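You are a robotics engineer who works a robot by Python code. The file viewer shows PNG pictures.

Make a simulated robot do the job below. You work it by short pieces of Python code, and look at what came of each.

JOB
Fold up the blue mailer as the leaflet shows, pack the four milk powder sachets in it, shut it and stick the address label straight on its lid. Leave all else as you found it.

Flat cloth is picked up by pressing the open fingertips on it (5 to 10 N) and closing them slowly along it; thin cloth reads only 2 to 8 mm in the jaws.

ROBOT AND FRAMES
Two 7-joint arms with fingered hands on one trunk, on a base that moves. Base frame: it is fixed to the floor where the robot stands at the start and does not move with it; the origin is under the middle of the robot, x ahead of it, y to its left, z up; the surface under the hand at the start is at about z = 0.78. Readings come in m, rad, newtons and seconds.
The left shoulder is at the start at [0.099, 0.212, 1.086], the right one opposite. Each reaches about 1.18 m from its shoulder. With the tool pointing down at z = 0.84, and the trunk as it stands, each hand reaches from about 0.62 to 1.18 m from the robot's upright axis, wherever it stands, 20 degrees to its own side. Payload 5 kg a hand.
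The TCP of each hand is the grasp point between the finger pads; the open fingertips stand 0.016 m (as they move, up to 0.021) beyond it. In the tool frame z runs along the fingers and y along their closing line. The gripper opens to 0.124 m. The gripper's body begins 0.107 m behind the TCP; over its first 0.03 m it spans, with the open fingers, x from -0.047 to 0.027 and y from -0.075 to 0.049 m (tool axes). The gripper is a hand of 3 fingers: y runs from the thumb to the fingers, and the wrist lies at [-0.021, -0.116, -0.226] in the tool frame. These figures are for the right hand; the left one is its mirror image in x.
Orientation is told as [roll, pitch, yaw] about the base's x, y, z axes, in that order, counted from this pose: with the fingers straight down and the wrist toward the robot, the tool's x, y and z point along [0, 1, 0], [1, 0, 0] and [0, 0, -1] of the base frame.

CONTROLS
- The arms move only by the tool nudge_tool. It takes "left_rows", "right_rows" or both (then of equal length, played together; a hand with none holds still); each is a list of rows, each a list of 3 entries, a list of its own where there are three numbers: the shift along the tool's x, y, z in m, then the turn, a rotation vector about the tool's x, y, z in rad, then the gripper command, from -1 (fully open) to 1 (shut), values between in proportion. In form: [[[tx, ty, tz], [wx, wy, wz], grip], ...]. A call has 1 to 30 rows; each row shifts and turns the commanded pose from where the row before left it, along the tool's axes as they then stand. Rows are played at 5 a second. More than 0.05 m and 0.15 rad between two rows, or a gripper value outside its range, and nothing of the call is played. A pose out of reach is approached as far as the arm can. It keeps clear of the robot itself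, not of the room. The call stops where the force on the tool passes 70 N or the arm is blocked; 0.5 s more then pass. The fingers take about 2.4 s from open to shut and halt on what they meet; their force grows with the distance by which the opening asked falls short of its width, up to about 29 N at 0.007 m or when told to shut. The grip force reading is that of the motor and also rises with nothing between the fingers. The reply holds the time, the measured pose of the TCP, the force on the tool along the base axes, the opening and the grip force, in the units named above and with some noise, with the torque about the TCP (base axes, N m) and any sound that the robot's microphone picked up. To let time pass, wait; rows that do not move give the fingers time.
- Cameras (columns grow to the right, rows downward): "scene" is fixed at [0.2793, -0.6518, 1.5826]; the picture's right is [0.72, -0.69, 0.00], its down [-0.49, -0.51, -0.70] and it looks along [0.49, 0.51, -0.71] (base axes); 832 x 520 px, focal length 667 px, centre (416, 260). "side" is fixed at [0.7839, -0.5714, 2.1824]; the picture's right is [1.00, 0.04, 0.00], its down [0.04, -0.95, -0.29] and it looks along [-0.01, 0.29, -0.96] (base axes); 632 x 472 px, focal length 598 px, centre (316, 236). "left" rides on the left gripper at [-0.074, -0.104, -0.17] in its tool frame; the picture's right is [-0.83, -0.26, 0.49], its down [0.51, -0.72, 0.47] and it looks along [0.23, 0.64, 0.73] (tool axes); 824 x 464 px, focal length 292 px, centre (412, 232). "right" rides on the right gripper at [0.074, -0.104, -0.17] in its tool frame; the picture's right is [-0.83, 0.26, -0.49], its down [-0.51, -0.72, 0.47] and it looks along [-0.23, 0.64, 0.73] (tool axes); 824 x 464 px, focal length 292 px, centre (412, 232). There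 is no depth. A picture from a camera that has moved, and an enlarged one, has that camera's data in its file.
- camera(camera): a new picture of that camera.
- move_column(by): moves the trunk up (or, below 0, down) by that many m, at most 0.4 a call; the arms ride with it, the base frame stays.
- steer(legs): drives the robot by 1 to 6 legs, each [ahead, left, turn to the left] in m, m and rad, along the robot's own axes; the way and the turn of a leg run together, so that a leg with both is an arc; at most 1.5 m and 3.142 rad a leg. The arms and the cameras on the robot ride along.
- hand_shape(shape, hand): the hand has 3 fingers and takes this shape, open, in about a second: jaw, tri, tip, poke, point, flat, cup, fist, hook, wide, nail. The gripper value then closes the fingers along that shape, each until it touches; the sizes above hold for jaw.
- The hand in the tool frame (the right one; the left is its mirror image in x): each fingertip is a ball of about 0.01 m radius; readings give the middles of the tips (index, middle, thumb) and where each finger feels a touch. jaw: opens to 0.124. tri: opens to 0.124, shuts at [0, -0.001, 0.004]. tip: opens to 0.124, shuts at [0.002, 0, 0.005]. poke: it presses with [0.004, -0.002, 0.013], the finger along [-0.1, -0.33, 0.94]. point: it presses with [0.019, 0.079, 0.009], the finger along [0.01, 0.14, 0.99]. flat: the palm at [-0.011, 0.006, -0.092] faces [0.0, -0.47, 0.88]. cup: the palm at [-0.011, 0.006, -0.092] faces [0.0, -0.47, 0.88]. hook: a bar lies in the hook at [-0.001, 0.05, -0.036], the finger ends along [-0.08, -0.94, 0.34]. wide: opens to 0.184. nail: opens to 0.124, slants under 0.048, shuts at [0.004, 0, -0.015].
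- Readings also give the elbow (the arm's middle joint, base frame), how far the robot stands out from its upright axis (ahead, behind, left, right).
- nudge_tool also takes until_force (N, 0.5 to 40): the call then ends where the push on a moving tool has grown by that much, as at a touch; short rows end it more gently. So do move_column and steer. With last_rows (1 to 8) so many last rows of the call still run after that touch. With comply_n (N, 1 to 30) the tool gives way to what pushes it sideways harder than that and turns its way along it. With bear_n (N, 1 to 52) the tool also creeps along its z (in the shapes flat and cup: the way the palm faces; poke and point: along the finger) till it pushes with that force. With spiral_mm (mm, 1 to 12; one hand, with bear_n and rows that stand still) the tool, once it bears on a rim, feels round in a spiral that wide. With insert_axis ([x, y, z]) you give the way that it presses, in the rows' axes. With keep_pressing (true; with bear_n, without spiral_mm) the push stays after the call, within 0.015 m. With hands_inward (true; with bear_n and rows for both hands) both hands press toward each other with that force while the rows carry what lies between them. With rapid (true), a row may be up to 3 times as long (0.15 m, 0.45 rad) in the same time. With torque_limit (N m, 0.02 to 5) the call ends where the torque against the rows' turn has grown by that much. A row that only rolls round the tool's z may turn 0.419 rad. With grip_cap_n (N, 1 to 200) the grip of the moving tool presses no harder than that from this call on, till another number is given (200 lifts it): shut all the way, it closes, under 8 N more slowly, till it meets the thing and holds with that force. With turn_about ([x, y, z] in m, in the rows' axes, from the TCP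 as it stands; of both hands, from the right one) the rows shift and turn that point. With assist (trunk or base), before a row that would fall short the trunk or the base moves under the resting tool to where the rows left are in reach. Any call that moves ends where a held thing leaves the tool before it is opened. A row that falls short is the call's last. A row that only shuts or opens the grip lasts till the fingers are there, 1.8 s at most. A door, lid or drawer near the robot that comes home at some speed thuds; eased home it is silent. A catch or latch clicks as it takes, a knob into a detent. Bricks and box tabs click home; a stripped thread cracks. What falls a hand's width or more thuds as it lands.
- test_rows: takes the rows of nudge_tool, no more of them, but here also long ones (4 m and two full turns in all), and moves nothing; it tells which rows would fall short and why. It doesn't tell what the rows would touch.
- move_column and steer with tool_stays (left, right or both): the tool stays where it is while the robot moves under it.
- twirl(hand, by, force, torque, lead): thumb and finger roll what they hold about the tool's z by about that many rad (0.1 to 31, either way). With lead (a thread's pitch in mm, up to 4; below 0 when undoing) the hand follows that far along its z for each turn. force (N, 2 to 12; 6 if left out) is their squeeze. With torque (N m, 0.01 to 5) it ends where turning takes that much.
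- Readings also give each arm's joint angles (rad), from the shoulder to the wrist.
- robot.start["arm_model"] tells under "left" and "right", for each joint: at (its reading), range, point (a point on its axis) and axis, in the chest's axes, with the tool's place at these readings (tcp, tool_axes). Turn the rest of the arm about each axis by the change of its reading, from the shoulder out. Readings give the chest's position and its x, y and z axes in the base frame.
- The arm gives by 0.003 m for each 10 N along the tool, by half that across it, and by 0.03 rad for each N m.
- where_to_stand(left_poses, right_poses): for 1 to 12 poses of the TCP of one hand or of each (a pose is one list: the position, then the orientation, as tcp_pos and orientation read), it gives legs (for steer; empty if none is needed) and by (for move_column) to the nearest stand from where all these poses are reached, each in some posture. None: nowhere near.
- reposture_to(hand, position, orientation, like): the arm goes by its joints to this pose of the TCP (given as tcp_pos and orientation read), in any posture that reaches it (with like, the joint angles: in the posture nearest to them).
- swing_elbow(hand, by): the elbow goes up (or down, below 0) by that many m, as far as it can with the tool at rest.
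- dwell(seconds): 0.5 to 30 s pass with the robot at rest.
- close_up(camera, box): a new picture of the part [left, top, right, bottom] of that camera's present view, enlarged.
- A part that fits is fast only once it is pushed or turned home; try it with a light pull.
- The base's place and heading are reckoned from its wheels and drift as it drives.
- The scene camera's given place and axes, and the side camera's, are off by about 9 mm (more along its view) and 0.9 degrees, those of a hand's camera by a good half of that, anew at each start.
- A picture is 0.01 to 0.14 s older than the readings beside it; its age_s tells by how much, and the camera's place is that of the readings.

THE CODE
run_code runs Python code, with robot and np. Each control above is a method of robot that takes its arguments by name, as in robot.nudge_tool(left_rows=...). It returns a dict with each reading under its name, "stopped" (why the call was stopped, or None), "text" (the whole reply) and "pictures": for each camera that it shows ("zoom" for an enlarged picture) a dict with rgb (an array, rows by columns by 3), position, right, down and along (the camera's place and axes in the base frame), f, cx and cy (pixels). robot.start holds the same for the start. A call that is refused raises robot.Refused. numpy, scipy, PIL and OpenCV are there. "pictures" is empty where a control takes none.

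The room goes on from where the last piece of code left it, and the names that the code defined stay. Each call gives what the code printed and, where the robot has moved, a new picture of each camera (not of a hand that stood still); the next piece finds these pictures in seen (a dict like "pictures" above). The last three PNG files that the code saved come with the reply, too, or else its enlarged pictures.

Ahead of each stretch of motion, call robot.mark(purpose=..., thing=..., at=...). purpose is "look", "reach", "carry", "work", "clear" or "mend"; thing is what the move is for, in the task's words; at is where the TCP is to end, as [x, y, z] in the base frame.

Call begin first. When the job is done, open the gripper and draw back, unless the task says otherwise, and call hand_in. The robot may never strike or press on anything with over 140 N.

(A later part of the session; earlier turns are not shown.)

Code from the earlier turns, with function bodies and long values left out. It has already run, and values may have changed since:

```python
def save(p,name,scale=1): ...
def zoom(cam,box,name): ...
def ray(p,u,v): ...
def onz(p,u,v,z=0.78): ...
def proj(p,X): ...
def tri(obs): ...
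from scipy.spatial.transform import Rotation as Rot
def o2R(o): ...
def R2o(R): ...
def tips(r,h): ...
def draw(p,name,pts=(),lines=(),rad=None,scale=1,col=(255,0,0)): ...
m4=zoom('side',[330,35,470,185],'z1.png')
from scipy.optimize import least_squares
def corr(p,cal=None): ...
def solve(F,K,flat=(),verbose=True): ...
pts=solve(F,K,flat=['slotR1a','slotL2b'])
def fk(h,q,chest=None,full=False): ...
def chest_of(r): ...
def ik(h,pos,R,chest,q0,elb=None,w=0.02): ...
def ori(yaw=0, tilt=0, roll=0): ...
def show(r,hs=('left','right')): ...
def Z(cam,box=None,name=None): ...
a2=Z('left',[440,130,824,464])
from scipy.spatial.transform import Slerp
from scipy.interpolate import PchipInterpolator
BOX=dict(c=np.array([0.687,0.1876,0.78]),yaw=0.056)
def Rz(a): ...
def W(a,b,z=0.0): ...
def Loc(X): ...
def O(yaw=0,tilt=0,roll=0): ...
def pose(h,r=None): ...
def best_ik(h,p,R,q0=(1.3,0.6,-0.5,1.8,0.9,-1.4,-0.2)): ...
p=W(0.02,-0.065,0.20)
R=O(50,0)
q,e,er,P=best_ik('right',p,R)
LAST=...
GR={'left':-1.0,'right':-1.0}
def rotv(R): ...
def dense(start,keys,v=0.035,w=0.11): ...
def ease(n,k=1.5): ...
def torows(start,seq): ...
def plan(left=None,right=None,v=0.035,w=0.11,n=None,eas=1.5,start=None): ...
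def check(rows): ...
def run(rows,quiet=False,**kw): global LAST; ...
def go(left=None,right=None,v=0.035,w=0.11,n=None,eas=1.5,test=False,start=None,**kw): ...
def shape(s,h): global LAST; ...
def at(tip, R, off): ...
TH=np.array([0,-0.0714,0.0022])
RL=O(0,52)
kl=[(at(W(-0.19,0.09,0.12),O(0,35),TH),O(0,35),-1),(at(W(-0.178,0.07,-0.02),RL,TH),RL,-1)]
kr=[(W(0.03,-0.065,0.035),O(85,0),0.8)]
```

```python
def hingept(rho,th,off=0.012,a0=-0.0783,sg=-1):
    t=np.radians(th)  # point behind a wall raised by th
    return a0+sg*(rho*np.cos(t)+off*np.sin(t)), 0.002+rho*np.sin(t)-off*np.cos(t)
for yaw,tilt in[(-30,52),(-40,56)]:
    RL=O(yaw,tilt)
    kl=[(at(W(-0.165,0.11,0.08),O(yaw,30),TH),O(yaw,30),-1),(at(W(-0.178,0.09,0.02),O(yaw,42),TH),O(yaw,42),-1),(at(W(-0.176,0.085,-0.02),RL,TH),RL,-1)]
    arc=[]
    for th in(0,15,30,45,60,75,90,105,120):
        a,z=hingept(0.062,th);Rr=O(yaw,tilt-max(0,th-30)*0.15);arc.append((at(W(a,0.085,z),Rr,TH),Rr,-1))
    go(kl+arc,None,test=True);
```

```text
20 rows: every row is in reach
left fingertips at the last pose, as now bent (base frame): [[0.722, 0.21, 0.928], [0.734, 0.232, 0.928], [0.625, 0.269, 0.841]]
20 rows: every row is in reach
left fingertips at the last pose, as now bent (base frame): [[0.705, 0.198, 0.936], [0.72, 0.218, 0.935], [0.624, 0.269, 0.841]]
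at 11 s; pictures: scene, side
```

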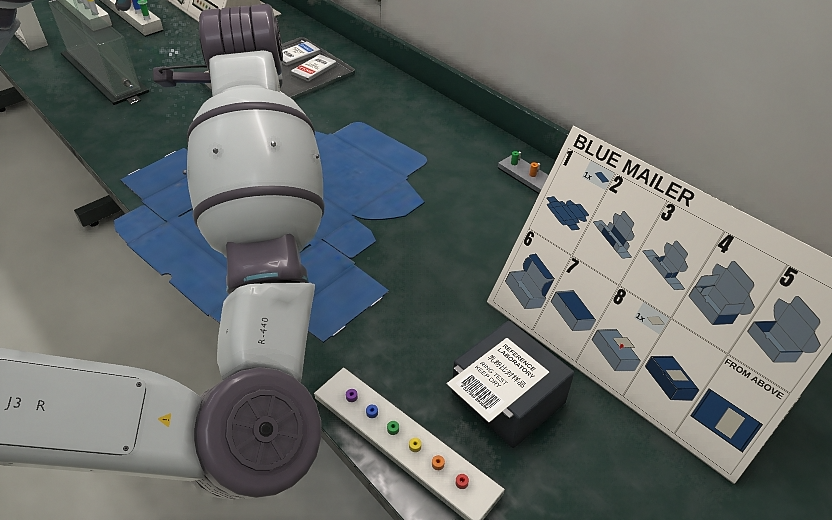

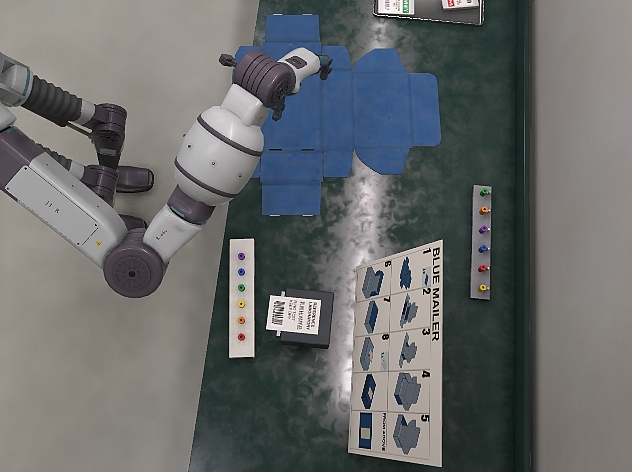

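```python
yaw,tilt=-30,52;RL=O(yaw,tilt)
kl=[(at(W(-0.165,0.11,0.08),O(yaw,30),TH),O(yaw,30),-1),(at(W(-0.178,0.09,0.02),O(yaw,42),TH),O(yaw,42),-1),(at(W(-0.178,0.085,-0.02),RL,TH),RL,-1)]
kr=[(W(0.03,-0.08,0.03),O(85,0),0.8)]
robot.mark(purpose='reach',thing='blue mailer (front wall and base)',at=list(kl[-1][0]))
r=go(kl,kr,v=0.03)
print(tips(LAST,'left'),tips(LAST,'right'),LAST['right_fingertips'])
```

```text
t 14.5 stopped None
left [0.5413, 0.2425, 0.8168] ori [  0.3 -51.7 -26.8] F [0.5, -0.2, -0.6] w 0.1238 gf 0.1 q [0.141, 0.553, -0.37, 2.292, -0.394, -0.239, 0.731] elb [-0.0368, 0.6232, 0.8322]
right [0.7205, 0.1117, 0.811] ori [ 0.4  0.  88.2] F [0.1, -0.6, -0.4] w 0.0128 gf 0.1 q [1.299, 0.552, -0.84, 1.588, 1.401, -1.353, -0.813] elb [0.3957, -0.272, 0.9562]
["left joints allow a turn about the tool's z of: [1.92, -0.698]", "right joints allow a turn about the tool's z of: [2.269, -2.443]"]
[[0.5787 0.2135 0.8703]
 [0.5921 0.235  0.8708]
 [0.5033 0.2614 0.7594]] [[0.7125 0.1266 0.806 ]
 [0.7378 0.1258 0.8073]
 [0.7189 0.0986 0.808 ]] [[0.0084, 0.0146, 0.0051], [-0.0169, 0.0146, 0.0036], [0.0012, -0.0131, 0.003]]
at 15 s; pictures: scene, right, left, side
```

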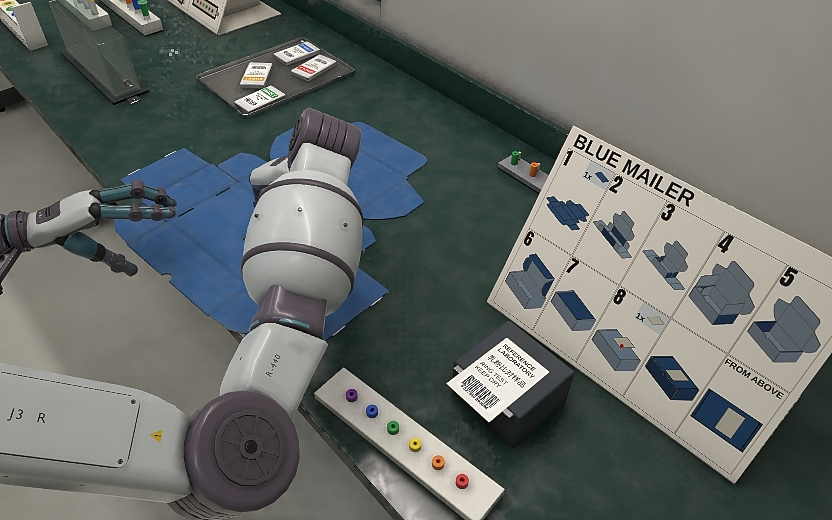

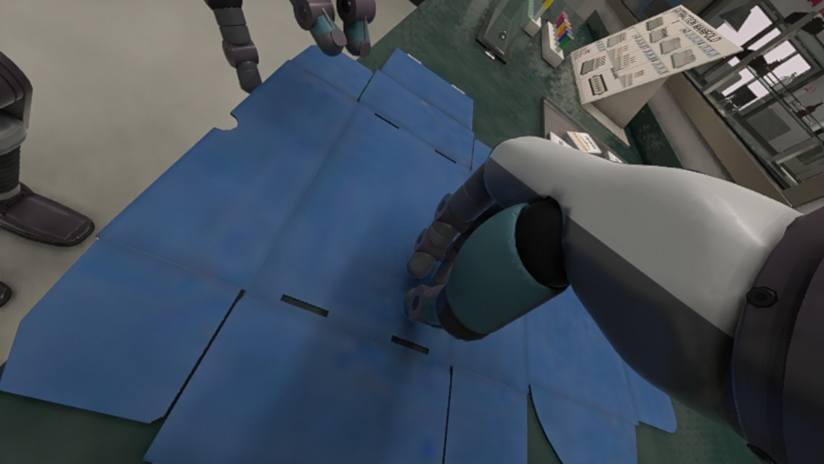

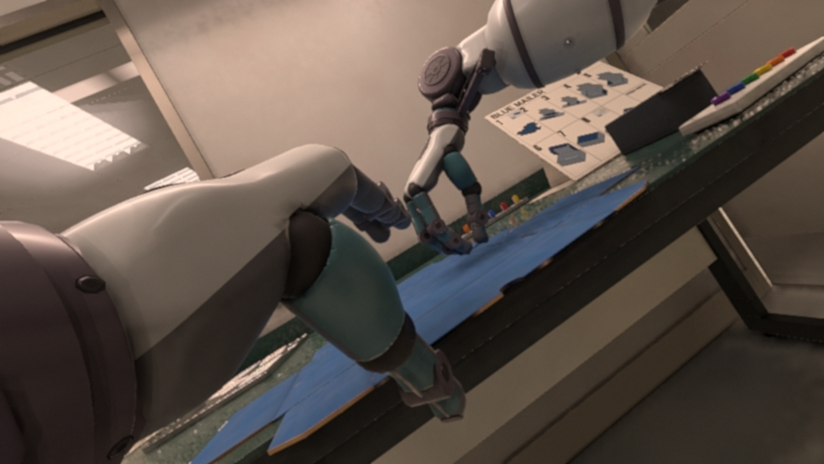

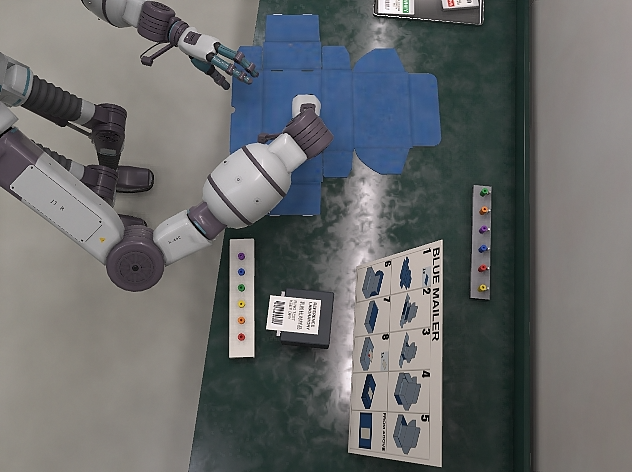

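```python
robot.mark(purpose='work',thing='blue mailer (hold its base down)',at=list(W(0.03,-0.08,0.017)))
g=GR['right']
r=run({'right':[[[0,0,0.005],[0,0,0],g]]*2+[[[0,0,0],[0,0,0],g]]*4},bear_n=12,keep_pressing=True)
print(r['text']);print(tips(LAST,'right'))
Z('left',[380,130,540,270],'z1.png');Z('scene',[0,170,200,295],'z2.png');
```

```text
t 16.3 stopped None
right [0.7202, 0.1105, 0.7978] ori [ 0.3  0.2 88.1] F [-0.1, -1.8, 12.3] w 0.013 gf 0.0 q [1.288, 0.548, -0.843, 1.574, 1.391, -1.344, -0.827] elb [0.393, -0.2677, 0.9509]
left_mean force [0.1, 0.07, -0.15]
right_mean force [0.69, -0.58, 14.52]
right_touch [None, None, [0.0046, -0.0203, 0.0159]]
["right joints allow a turn about the tool's z of: [2.269, -2.443]"]
clock: 16.3
left_tcp_pos: [0.5427, 0.2435, 0.8161]
left_orientation: [0.006, -0.905, -0.467]
left_ft_force: [-0.5, -0.4, 0.5]
left_mean force: [0.1, 0.07, -0.15]
left_wrist_torque: [0.04, 0.0, 0.0]
left_width: 0.1238
left_finger_force: 0.1
left_shape: jaw
left_fingertips: [[-0.009, 0.0708, 0.0033], [0.0162, 0.0726, 0.0049], [-0.0003, -0.0714, 0.0022]]
left_joint angles: [0.141, 0.555, -0.37, 2.29, -0.394, -0.237, 0.731]
left_elbow: [-0.0368, 0.6232, 0.8322]
right_tcp_pos: [0.7202, 0.1105, 0.7978]
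right_orientation: [0.006, 0.003, 1.538]
right_ft_force: [-0.1, -1.8, 12.3]
right_mean force: [0.69, -0.58, 14.52]
right_still pressing with: 12
right_wrist_torque: [-0.27, 0.11, -0.03]
right_width: 0.013
right_finger_force: 0.0
right_shape: jaw
right_fingertips: [[0.0087, 0.0162, 0.0057], [-0.0155, 0.0158, 0.0042], [0.0002, -0.0163, 0.0042]]
right_touch: [-, -, [0.0046, -0.0203, 0.0159]]
right_joint angles: [1.288, 0.548, -0.843, 1.574, 1.391, -1.344, -0.827]
right_elbow: [0.393, -0.2677, 0.9509]
right joints allow a turn about the tool's z of: [2.269, -2.443]
trunk travel left (down, up): [-0.425, 0.139]
robot x, y, heading: [0.0007, 0.1699, -0.004]
stands out: [0.801, 0.263, 0.541, 0.535]
chest position: [0.0546, 0.1694, 1.2409]
chest axes: [[0.8843, -0.0015, -0.4668], [0.0017, 1.0, 0.0], [0.4668, -0.0008, 0.8843]]
[[0.712  0.127  0.7921]
 [0.7362 0.1258 0.7935]
 [0.7194 0.0942 0.7937]]
at 16 s; pictures: scene, right, side, z1.png, z2.png
```

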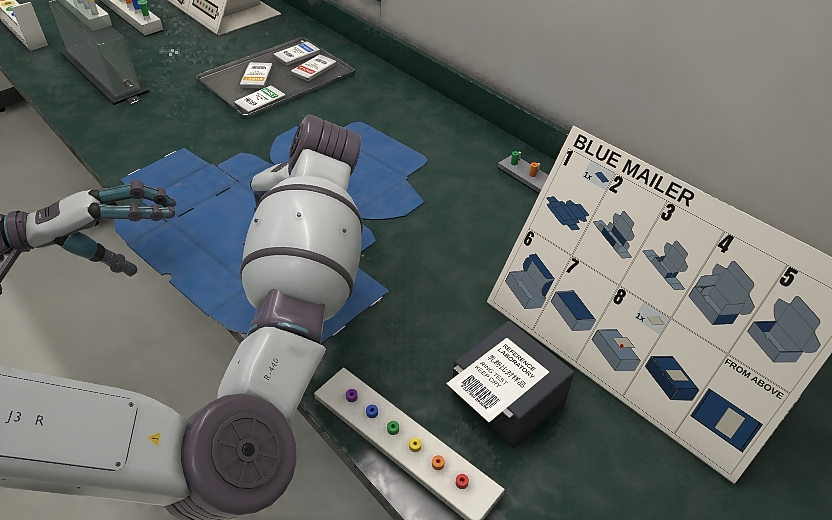

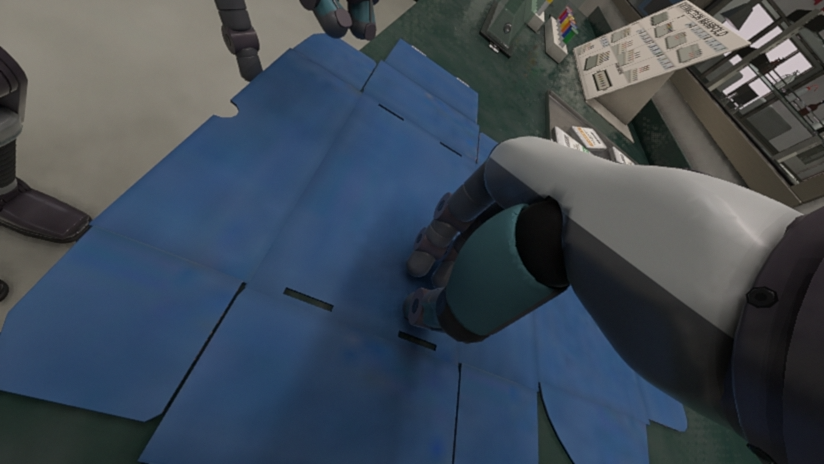

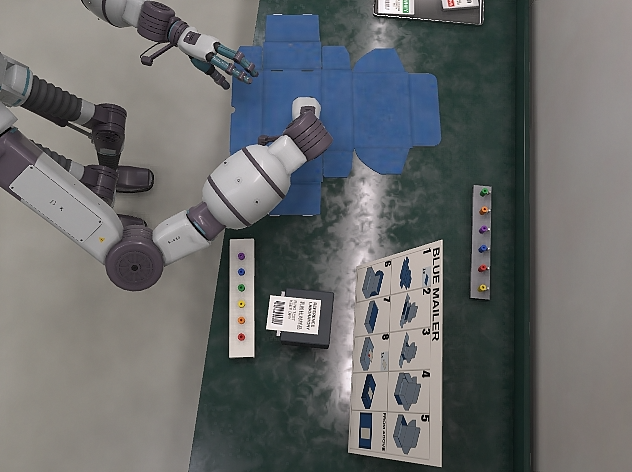

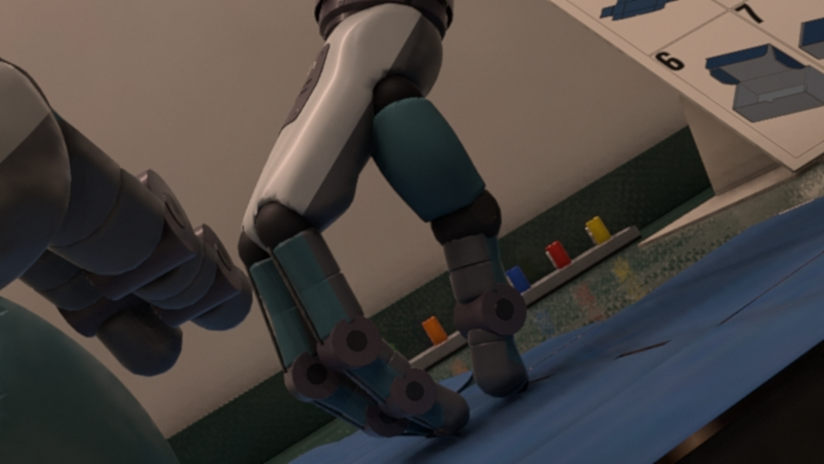

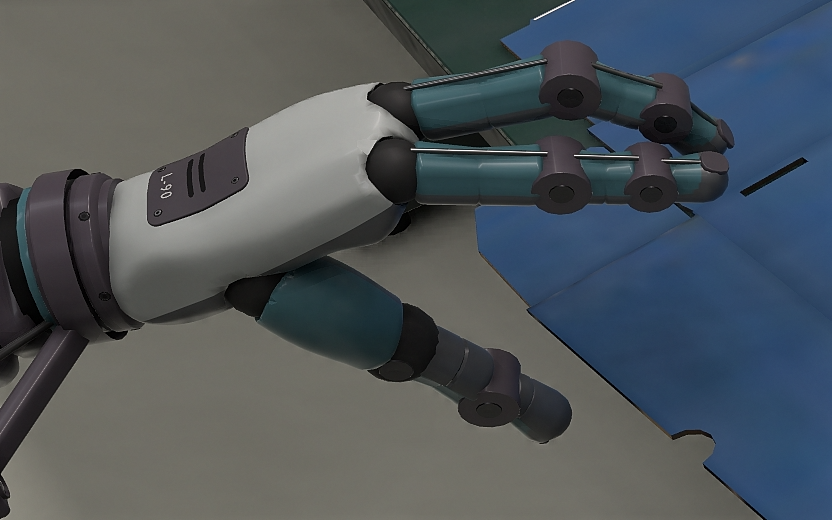

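```python
def arcF(ths,b=0.085,rho=0.062):
    out=[]
    for th in ths:
        a,z=hingept(rho,th);Rr=O(yaw,tilt-max(0,th-30)*0.15);out.append((at(W(a,b,z),Rr,TH),Rr,-1))
    return out
def still(h,n=3): return [[[0,0,0],[0,0,0],GR[h]]]*n
k=[(at(W(-0.155,0.085,-0.018),RL,TH),RL,-1)]+arcF([10,25,45,60,75])
robot.mark(purpose='work',thing='blue mailer (fold front wall up)',at=list(arcF([118])[0][0]))
rows,seq=plan(k,None,v=0.012)
rows['left']+=still('left',3)
r=run(rows);print(LAST['right_ft_force'],LAST['right_tcp_pos'],Loc(tips(LAST,'left')[2]))
```

```text
t 19.8 stopped None
left [0.6186, 0.2432, 0.8917] ori [  0.1 -45.3 -26.9] F [-2.3, 1.6, -4.1] w 0.1158 gf 0.1 q [0.534, 0.738, -0.534, 2.33, -0.105, -0.59, 0.752] elb [0.1215, 0.6877, 0.8647]
left_mean force [-2.29, 1.62, -3.07]
left_touch [None, None, [0.0023, -0.0634, 0.0008]]
right_mean force [2.13, -0.16, 11.44]
right_touch [[0.0148, 0.0162, 0.016], None, [0.0049, -0.0205, 0.0169]]
["left joints allow a turn about the tool's z of: [1.571, -2.443]"]
[2.7, -0.4, 11.8] [0.7208, 0.1109, 0.8006] [-0.1075  0.0823  0.0593]
at 20 s; pictures: scene, right, left, side
```

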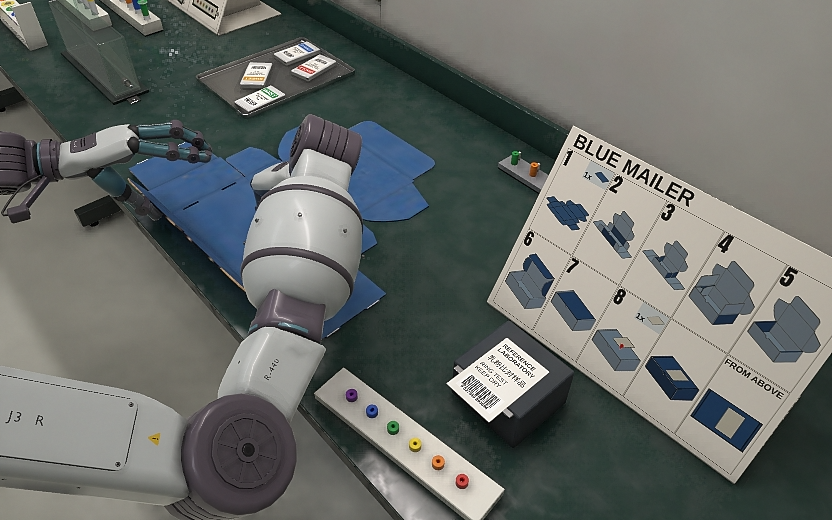

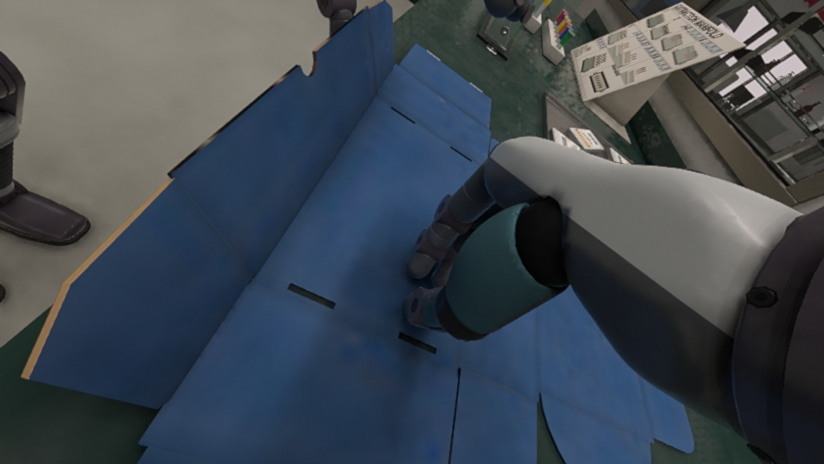

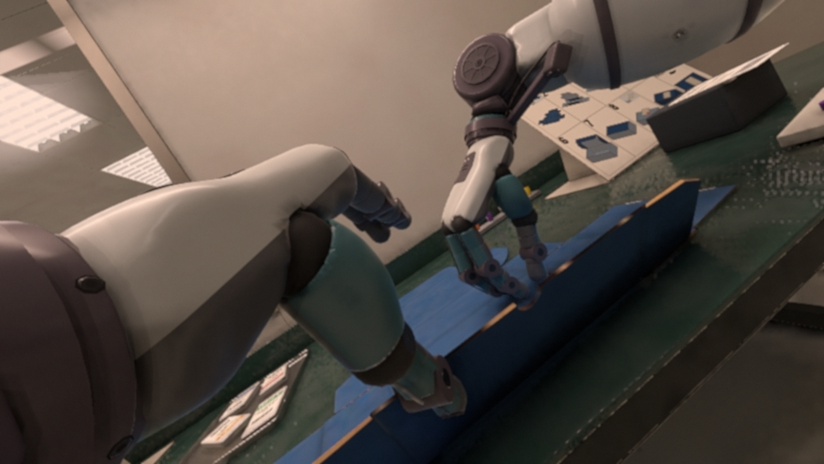

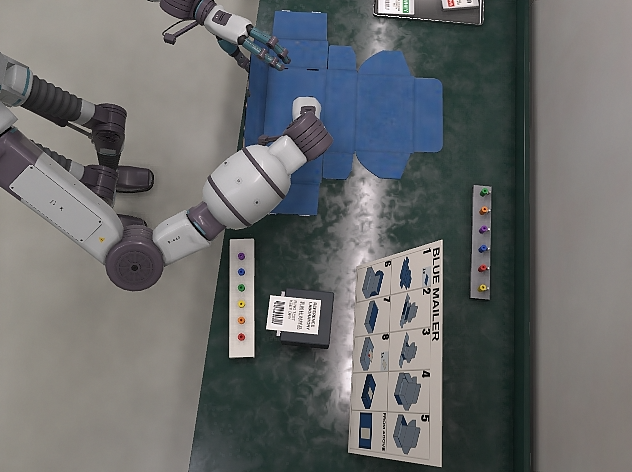

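```python
for n,uv in dict(t1=(343,121),t2=(412,121),t3=(431,135),t4=(445,330),t5=(425,349),t6=(357,350),w1=(331,116),w2=(168,112),w3=(176,88),w4=(205,62),hl=(345,235),hb=(169,235),e1=(165,367),e2=(163,425),e3=(78,448),e4=(74,367)).items(): print(n,Loc(onz(corr(m4),*uv,0.7825))[:2])
# panel: parent, hinge point, hinge axis (positive angle folds up/in), polygon
def sym(poly,sa=1,sb=1): return [(sa*a,sb*b) for a,b in poly]
ear=[(0.156,0.118),(0.153,0.166),(0.140,0.189),(0.085,0.189),(0.081,0.185),(0.081,0.118)]
wing=[(0.161,0.109),(0.163,0.122),(0.171,0.140),(0.196,0.165),(0.224,0.1815),(0.2756,0.1815),(0.300,0.109)]
PAN={'base':(None,None,None,[(-.0783,-.1185),(.0783,-.1185),(.0783,.1185),(-.0783,.1185)]),
 'front':('base',(-.0783,0),(0,1,0),[(-.0783,-.118),(-.158,-.118),(-.158,.118),(-.0783,.118)]),
 'back':('base',(.0783,0),(0,-1,0),[(.0783,-.118),(.159,-.118),(.159,.118),(.0783,.118)]),
 'lid':('back',(.159,0),(0,-1,0),[(.159,-.109),(.308,-.109),(.308,.109),(.159,.109)]),
 'tuck':('lid',(.308,0),(0,-1,0),[(.308,-.105),(.368,-.103),(.380,-.097),(.385,-.086),(.385,.086),(.380,.097),(.368,.103),(.308,.105)])}
for s,sb in(('L',1),('R',-1)):
    PAN['earF'+s]=('front',(0,sb*.118),(sb,0,0),sym(ear,-1,sb))
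    PAN['earB'+s]=('back',(0,sb*.118),(sb,0,0),sym(ear,1,sb))
    PAN['side'+s]=('base',(0,sb*.1185),(sb,0,0),sym([(-.078,.1185),(.078,.1185),(.078,.203),(-.078,.203)],1,sb))
    PAN['roll'+s]=('side'+s,(0,sb*.202),(sb,0,0),sym([(-.0745,.203),(.0745,.203),(.0745,.2085),(-.0745,.2085)],1,sb))
    PAN['inner'+s]=('roll'+s,(0,sb*.2085),(sb,0,0),sym([(-.0745,.2085),(.0745,.2085),(.071,.2875),(-.071,.2875)],1,sb))
    PAN['wing'+s]=('lid',(0,sb*.109),(sb,0,0),sym(wing,1,sb))
ST=dict(x=0.687,y=0.1876,z=0.7815,roll=0,pitch=0,yaw=np.degrees(0.056),**{k:0.0 for k in PAN if k!='base'})
def frames(st):
    T={'base':(Rot.from_euler('xyz',[st['roll'],st['pitch'],st['yaw']],degrees=True).as_matrix(),np.array([st['x'],st['y'],st['z']]))}
    for k,(par,hp,ax,poly) in PAN.items():
        if par is None: continue
        Rp,tp=T[par];Rh=Rot.from_rotvec(np.array(ax,float)*np.radians(st[k])).as_matrix();h=np.array([*hp,0.0])
        T[k]=(Rp@Rh,tp+Rp@(h-Rh@h))
    return T
def PP(st,k,a,b,n=0.0,T=None):
    R,t=(T or frames(st))[k];return R@np.array([a,b,n])+t
def polys(st,only=None):
    T=frames(st);return [[PP(st,k,a,b,0,T) for a,b in PAN[k][3]+PAN[k][3][:1]] for k in PAN if only is None or k in only]
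def over(p,name,st=None,only=None,P=(),scale=1,rad=0.01):
    q=corr(p);L=[]
    for poly in polys(st or ST,only):
        for A,B in zip(poly[:-1],poly[1:]):
            if min((A-q['position'])@q['along'],(B-q['position'])@q['along'])>0.02: L.append([A,B])
    draw(q,name,P,L,rad=rad,scale=scale)
def fit(obs,free,st=None,verbose=True):
    st=dict(st or ST);x0=np.array([st[k] for k in free],float)
    sc=np.array([0.02 if k in'xyz' else 30 for k in free])
    C=[corr(o[0]) for o in obs]
    def res(x):
        s=dict(st);s.update(zip(free,x));T=frames(s);out=[]
        for c,o in zip(C,obs):
            X=PP(s,o[3],*o[4],T=T);d=(X-c['position'])@c['along'];out+=list((proj(c,X)-o[1:3])*d/c['f']*1000)
        return np.array(out+list(0.3*(x-x0)/sc))
    s=least_squares(res,x0,x_scale=sc,loss='soft_l1',f_scale=2);st.update(zip(free,s.x))
    if verbose: print({k:round(float(st[k]),4 if k in'xyz' else 1) for k in free});print('res mm',np.round(np.linalg.norm(s.fun[:2*len(obs)].reshape(-1,2),axis=1),1))
    return st
b1=Z('side',[220,0,460,225],'z1.png');b2=Z('right',None);save(b2,'z2.png',1.5);b3=Z('scene',[100,100,450,345],'z3.png')
```

```text
t1 [0.3085 0.1055]
t2 [0.3666 0.1053]
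t3 [0.3818 0.0919]
t4 [ 0.3817 -0.0878]
t5 [ 0.3644 -0.1046]
t6 [ 0.3092 -0.1053]
w1 [0.2986 0.1103]
w2 [0.1613 0.1146]
w3 [0.1686 0.1377]
w4 [0.1939 0.1629]
hl [ 0.3047 -0.0015]
hb [ 0.1594 -0.001 ]
e1 [ 0.1533 -0.1197]
e2 [ 0.1506 -0.1702]
e3 [ 0.0824 -0.1897]
e4 [ 0.0799 -0.1194]
at 23 s; pictures: z1.png, z2.png, z3.png
```

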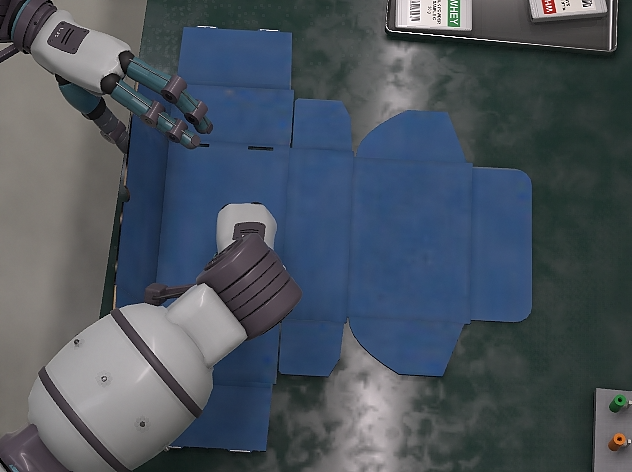

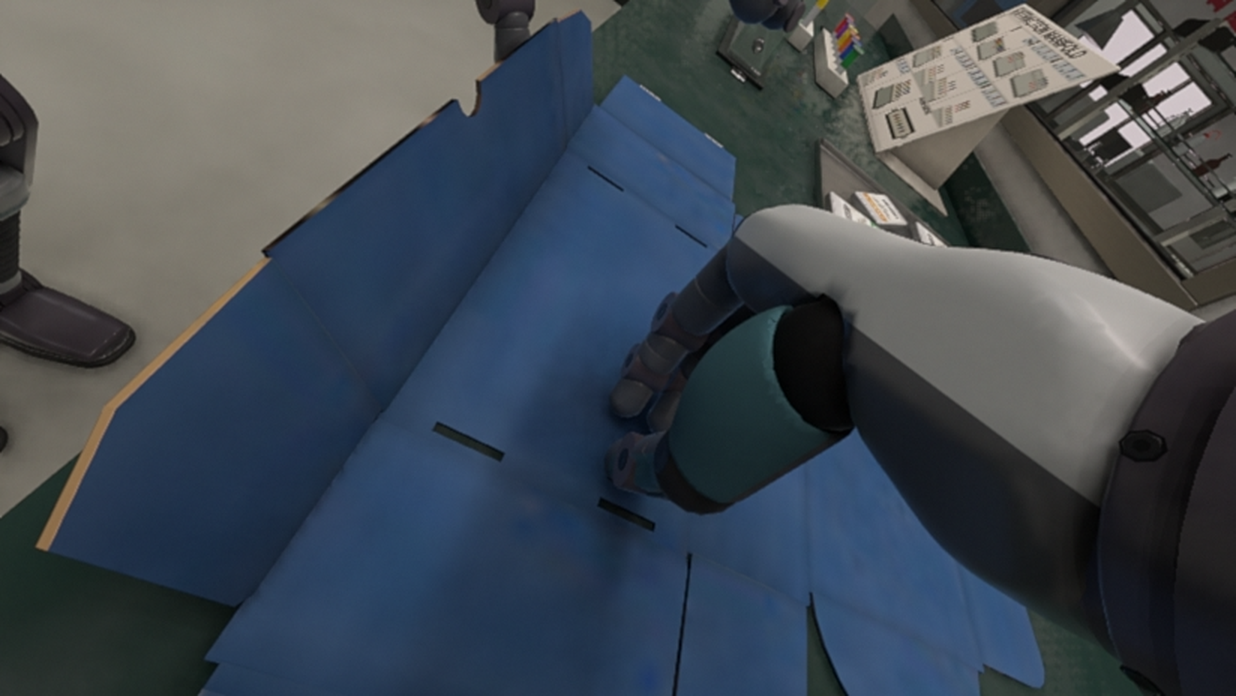

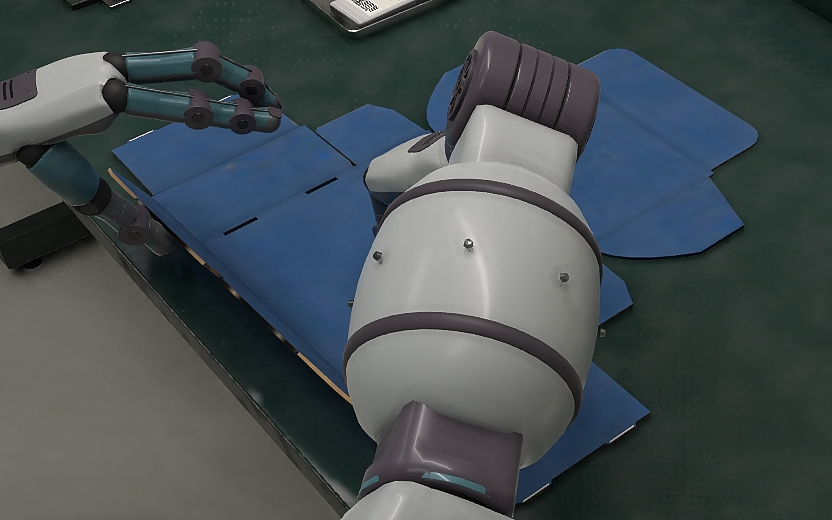

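```python
PAN['tuck']=('lid',(.306,0),(0,-1,0),[(.306,-.105),(.366,-.105),(.378,-.100),(.382,-.089),(.382,.089),(.378,.100),(.366,.105),(.306,.105)])
ear=[(0.1535,0.118),(0.1506,0.170),(0.140,0.189),(0.083,0.189),(0.0805,0.185),(0.0805,0.118)]
for s,sb in(('L',1),('R',-1)):
    PAN['earF'+s]=('front',(0,sb*.118),(sb,0,0),sym(ear,-1,sb));PAN['earB'+s]=('back',(0,sb*.118),(sb,0,0),sym(ear,1,sb))
n=0.0014
obs=[(b1,183,27,'innerL',(-.071,.2875,n)),(b1,292,32,'innerL',(.071,.2875,n)),(b1,248,148,'base',(.025,.1145,n)),(b1,273,149,'base',(.0565,.1145,n)),(b1,442,376,'wingR',(.2756,-.1815,n)),(b1,448,112,'wingL',(.2756,.1815,n)),(b1,267,450,'innerR',(.071,-.2875,n)),
(b2,435/1.5,427/1.5,'base',(-.0565,-.1145,n)),(b2,503/1.5,458/1.5,'base',(-.025,-.1145,n)),(b2,654/1.5,527/1.5,'base',(.0565,-.1145,n)),(b2,588/1.5,167/1.5,'base',(-.0565,.1145,n)),(b2,705/1.5,246/1.5,'base',(.0565,.1145,n)),(b2,269/1.5,255/1.5,'front',(-.158,-.118,n)),(b2,555/1.5,20/1.5,'front',(-.158,.118,n)),(b2,48/1.5,549/1.5,'earFR',(-.14,-.189,n)),
(b3,225,235,'base',(-.0565,.1145,n)),(b3,336,178,'base',(.0565,.1145,n)),(b3,113,150,'innerL',(-.071,.2875,n)),(b3,744,226,'wingR',(.2756,-.1815,n)),(b3,650,412,'innerR',(.071,-.2875,n))]
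ST['front']=70
ST=fit(obs,['x','y','z','roll','pitch','yaw','front','back','sideR','sideL'])
over(b2,'z1.png',scale=1.5);over(b3,'z2.png')
print([np.round(PP(ST,'base',a,b),4) for a,b in PAN['base'][3]])
```

```text
{'x': 0.6953, 'y': 0.191, 'z': 0.781, 'roll': 0.2, 'pitch': -0.0, 'yaw': -0.5, 'front': 60.6, 'back': 0.2, 'sideR': 0.6, 'sideL': 0.4}
res mm [0.7 0.5 0.5 0.1 0.6 0.9 1.8 0.6 0.6 1.7 1.5 3.8 1.1 0.6 1.  1.2 0.7 2.3 0.7 0.4]
[array([0.6159, 0.0732, 0.7805]), array([0.7725, 0.0718, 0.7806]), array([0.7747, 0.3088, 0.7814]), array([0.6181, 0.3102, 0.7813])]
at 23 s; pictures: z1.png, z2.png
```

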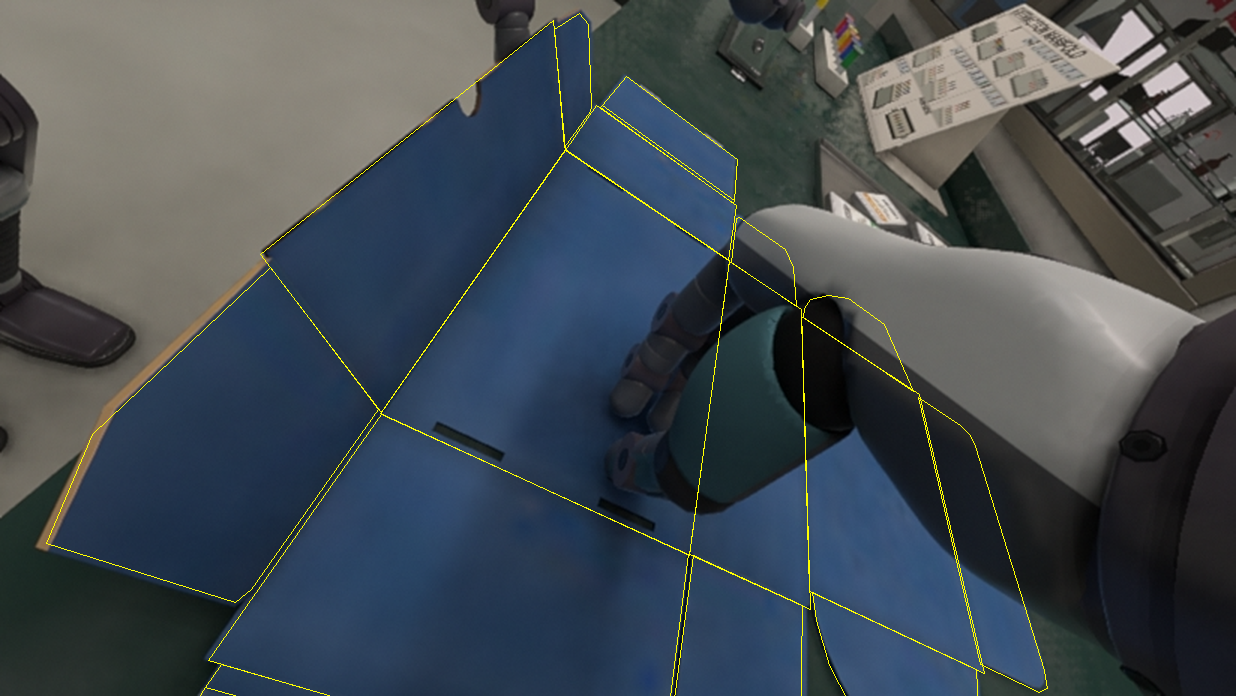

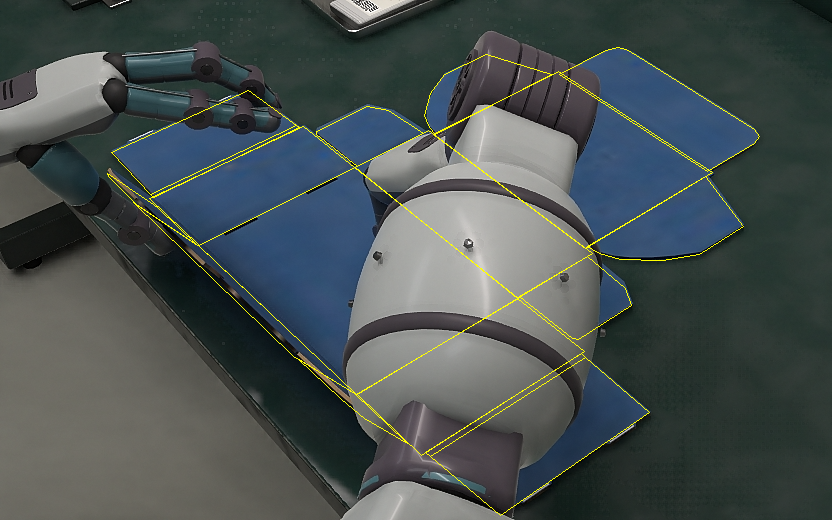

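```python
def setbox(st=None):
    st=st or ST;BOX['c']=np.array([st['x'],st['y'],0.78]);BOX['yaw']=np.radians(st['yaw'])
setbox()
r=run({'right':still('right',4)},bear_n=25,keep_pressing=True)
yaw=-27
print(Loc(tips(LAST,'left')[2]),hingept(0.064,62))
k=[]
for th,b in((75,0.08),(90,0.078),(105,0.076),(120,0.075)):
    k+=arcF([th],b=b,rho=0.064)
rows,seq=plan(k,None,v=0.012)
rows['left']+=still('left',3)
r=run(rows);print(LAST['right_ft_force'],LAST['right_tcp_pos'],Loc(tips(LAST,'left')[2]))
b2=Z('right');over(b2,'z1.png',dict(ST,front=120),scale=1.5)
```

```text
t 26.3 stopped None
right [0.7233, 0.1111, 0.7993] ori [ 0.3  0.  88. ] F [2.2, 0.4, 25.5] w 0.0137 gf 0.2 q [1.288, 0.546, -0.843, 1.571, 1.389, -1.34, -0.829] elb [0.3924, -0.2682, 0.9537]
left_mean force [-1.41, 0.69, -1.84]
left_touch [None, None, [0.004, -0.0619, 0.0039]]
right_mean force [2.1, 0.72, 21.46]
right_touch [[0.0134, 0.0168, 0.0157], None, [0.0045, -0.0207, 0.0154]]
["right joints allow a turn about the tool's z of: [2.443, -2.443]"]
[-0.1214  0.0723  0.061 ] (np.float64(-0.11894155113260413), np.float64(0.05287498718954063))
t 29.1 stopped None
left [0.686, 0.2446, 0.8918] ori [ -0.1 -38.2 -27.5] F [-3.5, 2.5, -0.1] w 0.1148 gf 0.1 q [0.805, 0.764, -0.665, 2.199, 0.126, -0.695, 0.703] elb [0.2125, 0.6943, 0.896]
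left_mean force [-3.38, 0.94, 0.43]
left_touch [None, None, [0.0042, -0.0658, 0.0098]]
right_mean force [1.88, 0.83, 25.55]
right_touch [[0.0147, 0.0162, 0.0162], None, [0.0037, -0.0211, 0.0175]]
["left joints allow a turn about the tool's z of: [0.873, -2.443]"]
[1.1, 1.1, 25.5] [0.7224, 0.1119, 0.7995] [-0.0568  0.0776  0.0677]
at 29 s; pictures: scene, left, side, z1.png
```

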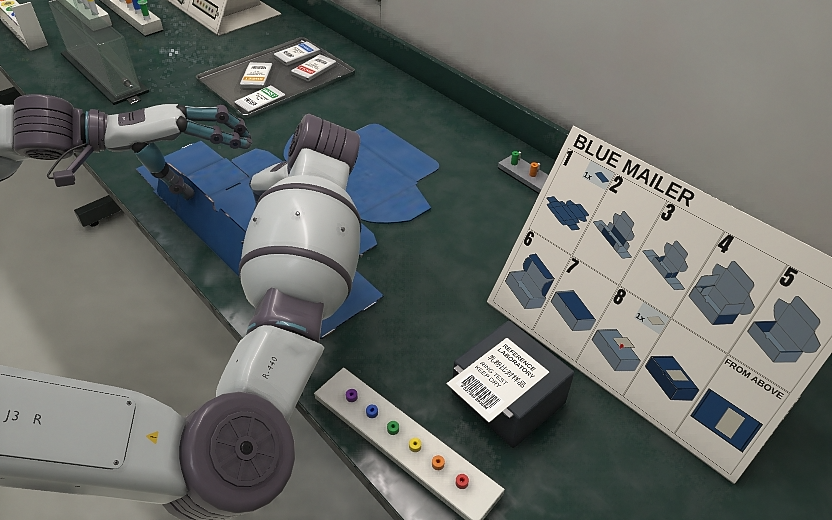

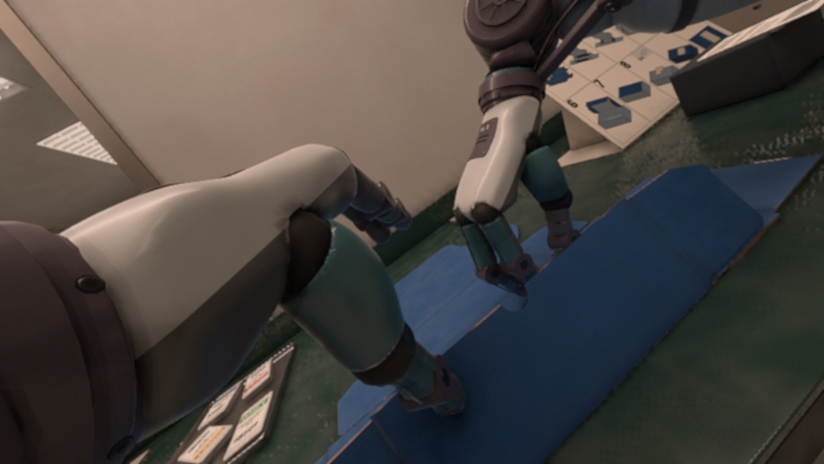

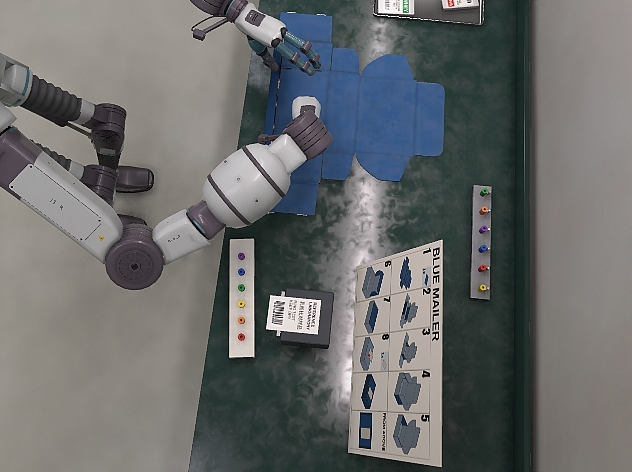

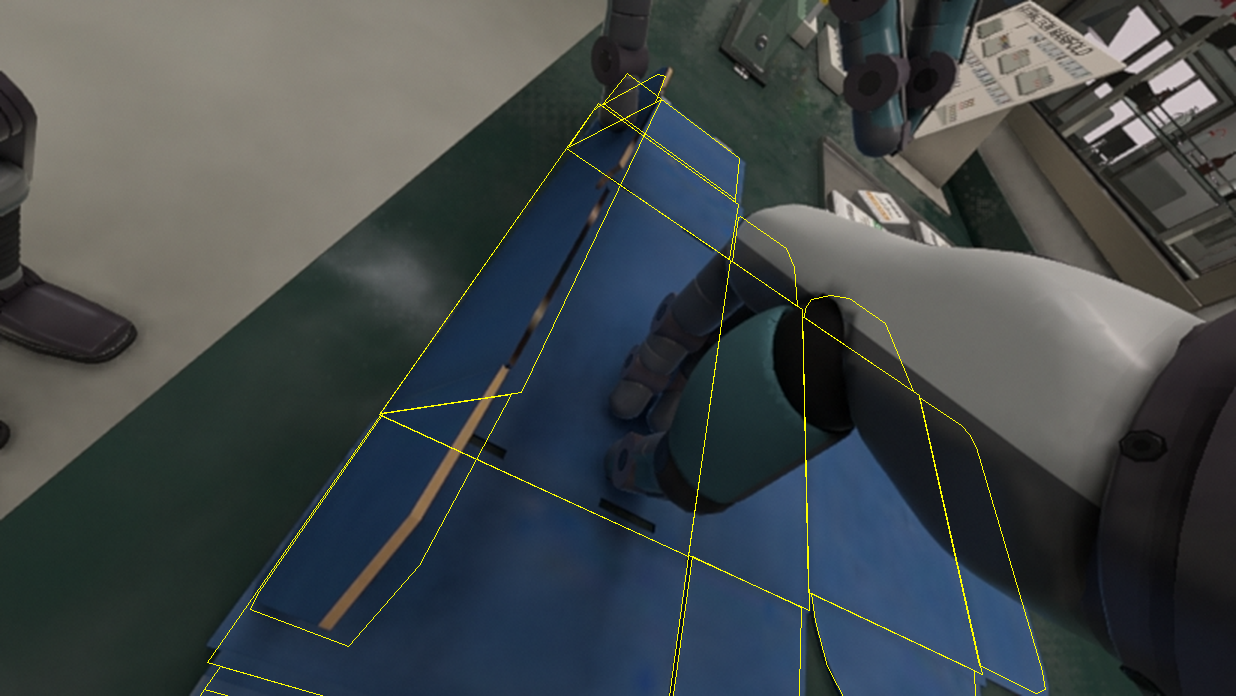

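```python
b1=Z('side',[220,0,460,225],'z1.png')
obs=[(b2,381/1.5,412/1.5,'base',(-.0783,-.1185,0)),(b2,505/1.5,454/1.5,'base',(-.025,-.1145,n)),(b2,654/1.5,528/1.5,'base',(.0565,-.1145,n)),(b2,507/1.5,366/1.5,'front',(-.158,-.118,0)),(b2,325/1.5,628/1.5,'earFR',(-.14,-.189,0)),(b2,669/1.5,68/1.5,'earFL',(-.14,.189,0)),(b2,744/1.5,162/1.5,'innerL',(.071,.2875,n)),(b2,207/1.5,646/1.5,'sideR',(-.078,-.203,n))]
ST['front']=113
ST=fit(obs,['x','y','yaw','front']);setbox()
p,R=pose('left')
robot.mark(purpose='clear',thing='blue mailer (front wall)',at=list(p+[-0.035,0.02,0.08]))
r=go([(p+[-0.03,0.005,0.015],R,-1),(p+[-0.035,0.02,0.08],R,-1)],v=0.02)
b2=Z('right');over(b2,'z2.png',dict(ST,front=90),scale=1.5)
```

```text
{'x': 0.6971, 'y': 0.1926, 'yaw': -1.6, 'front': 114.2}
res mm [1.9 0.7 0.8 1.1 1.2 6.9 2.  0.3]
t 34.1 stopped None
left [0.655, 0.2602, 0.9681] ori [  0.1 -38.4 -27.6] F [-0.5, -0.8, 0.0] w 0.1238 gf 0.1 q [0.85, 0.86, -0.609, 2.354, 0.234, -0.812, 0.73] elb [0.2195, 0.7305, 0.9331]
right_touch [[0.014, 0.017, 0.0156], None, [0.0046, -0.0211, 0.0163]]
["left joints allow a turn about the tool's z of: [5.061, -2.094]"]
at 34 s; pictures: scene, left, side, z1.png, z2.png
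```

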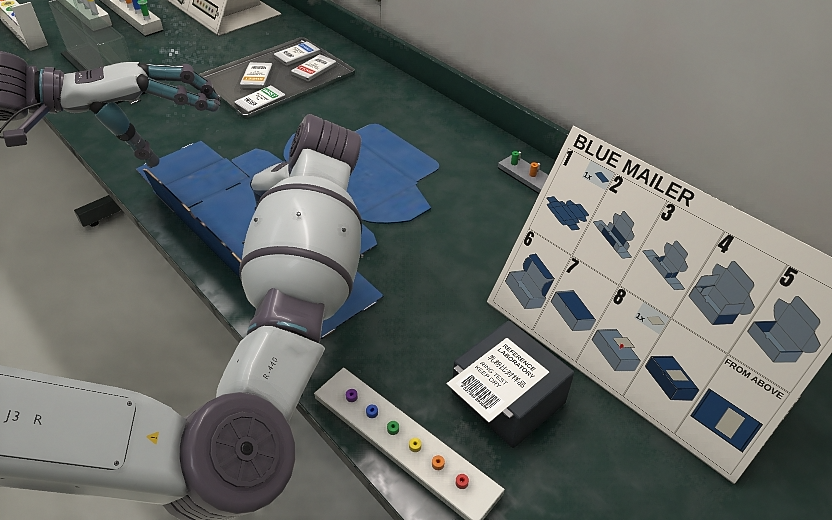

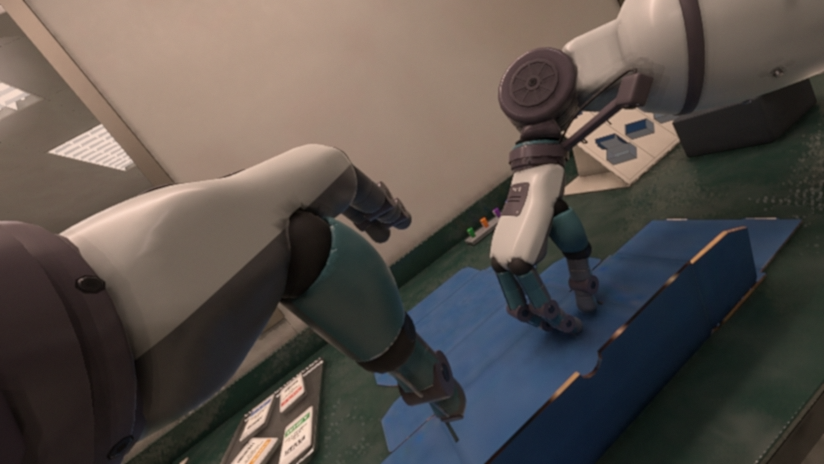

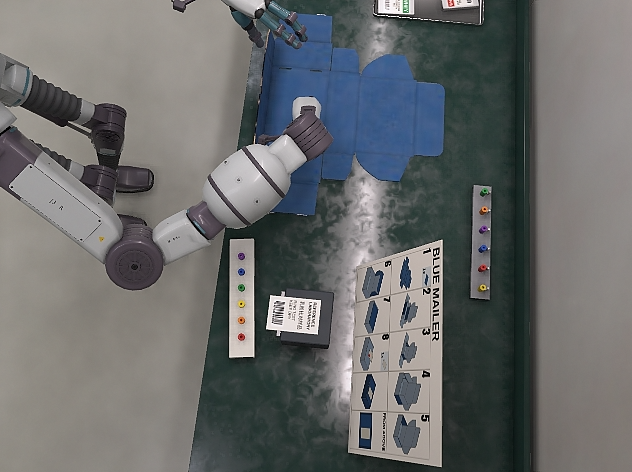

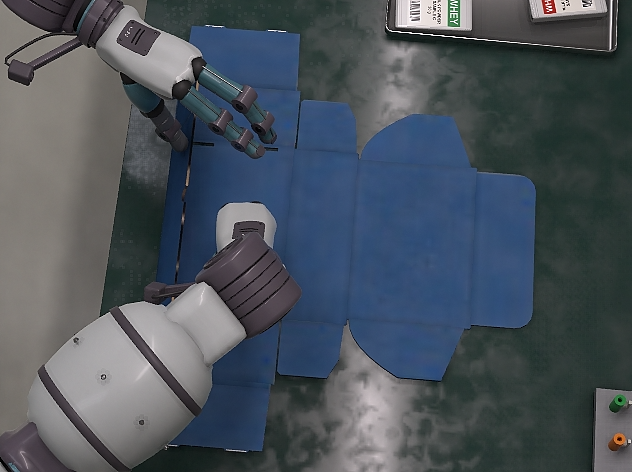

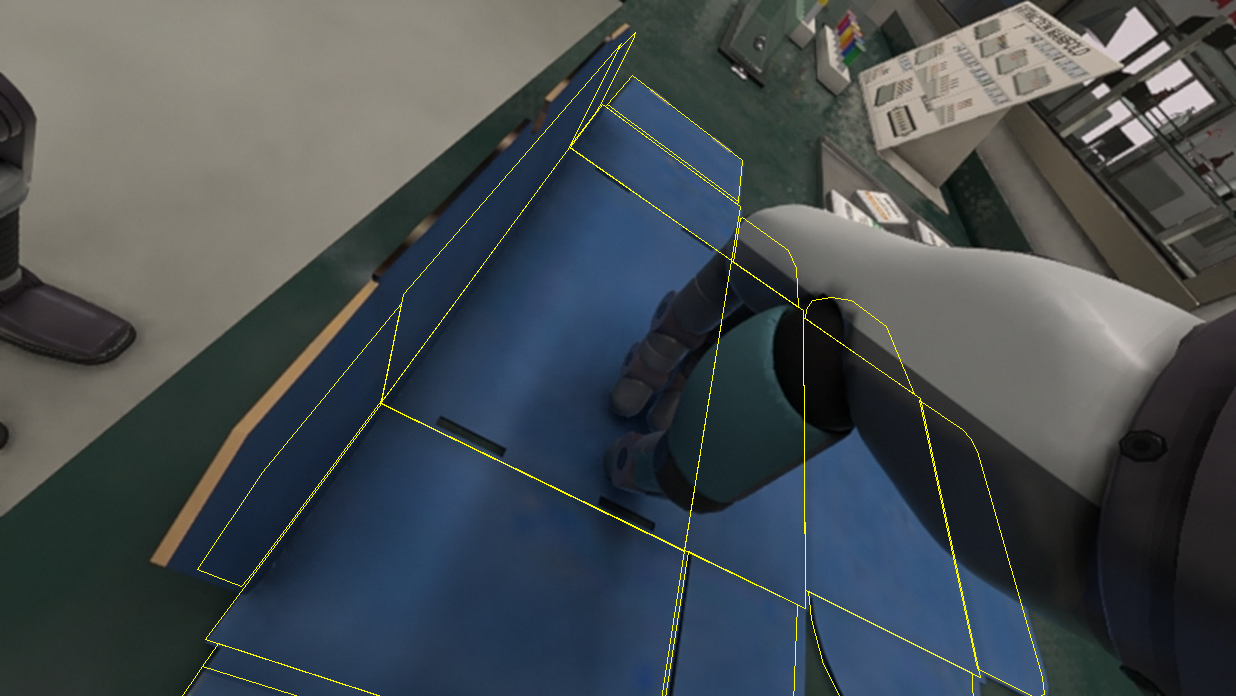

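```python
obs=[(b2,438/1.5,420/1.5,'base',(-.0565,-.1145,n)),(b2,505/1.5,454/1.5,'base',(-.025,-.1145,n)),(b2,654/1.5,527/1.5,'base',(.0565,-.1145,n)),(b2,375/1.5,279/1.5,'front',(-.158,-.118,0)),(b2,159/1.5,563/1.5,'earFR',(-.14,-.189,0)),(b2,626/1.5,25/1.5,'earFL',(-.14,.189,0)),(b2,744/1.5,162/1.5,'innerL',(.071,.2875,n)),(b2,207/1.5,641/1.5,'sideR',(-.078,-.203,n)),
(b1,191,26,'innerL',(-.071,.2875,n)),(b1,300,34,'innerL',(.071,.2875,n)),(b1,441,380,'wingR',(.2756,-.1815,n)),(b1,454,117,'wingL',(.2756,.1815,n)),(b1,262,451,'innerR',(.071,-.2875,n))]
ST['front']=84
ST=fit(obs,['x','y','yaw','front']);setbox()
```

```text
{'x': 0.6988, 'y': 0.1917, 'yaw': -1.9, 'front': 82.3}
res mm [0.4 0.6 0.5 1.4 0.9 7.6 1.5 0.5 0.8 1.1 1.  1.5 0.8]
at 34 s; pictures: none, as the robot has not moved
```

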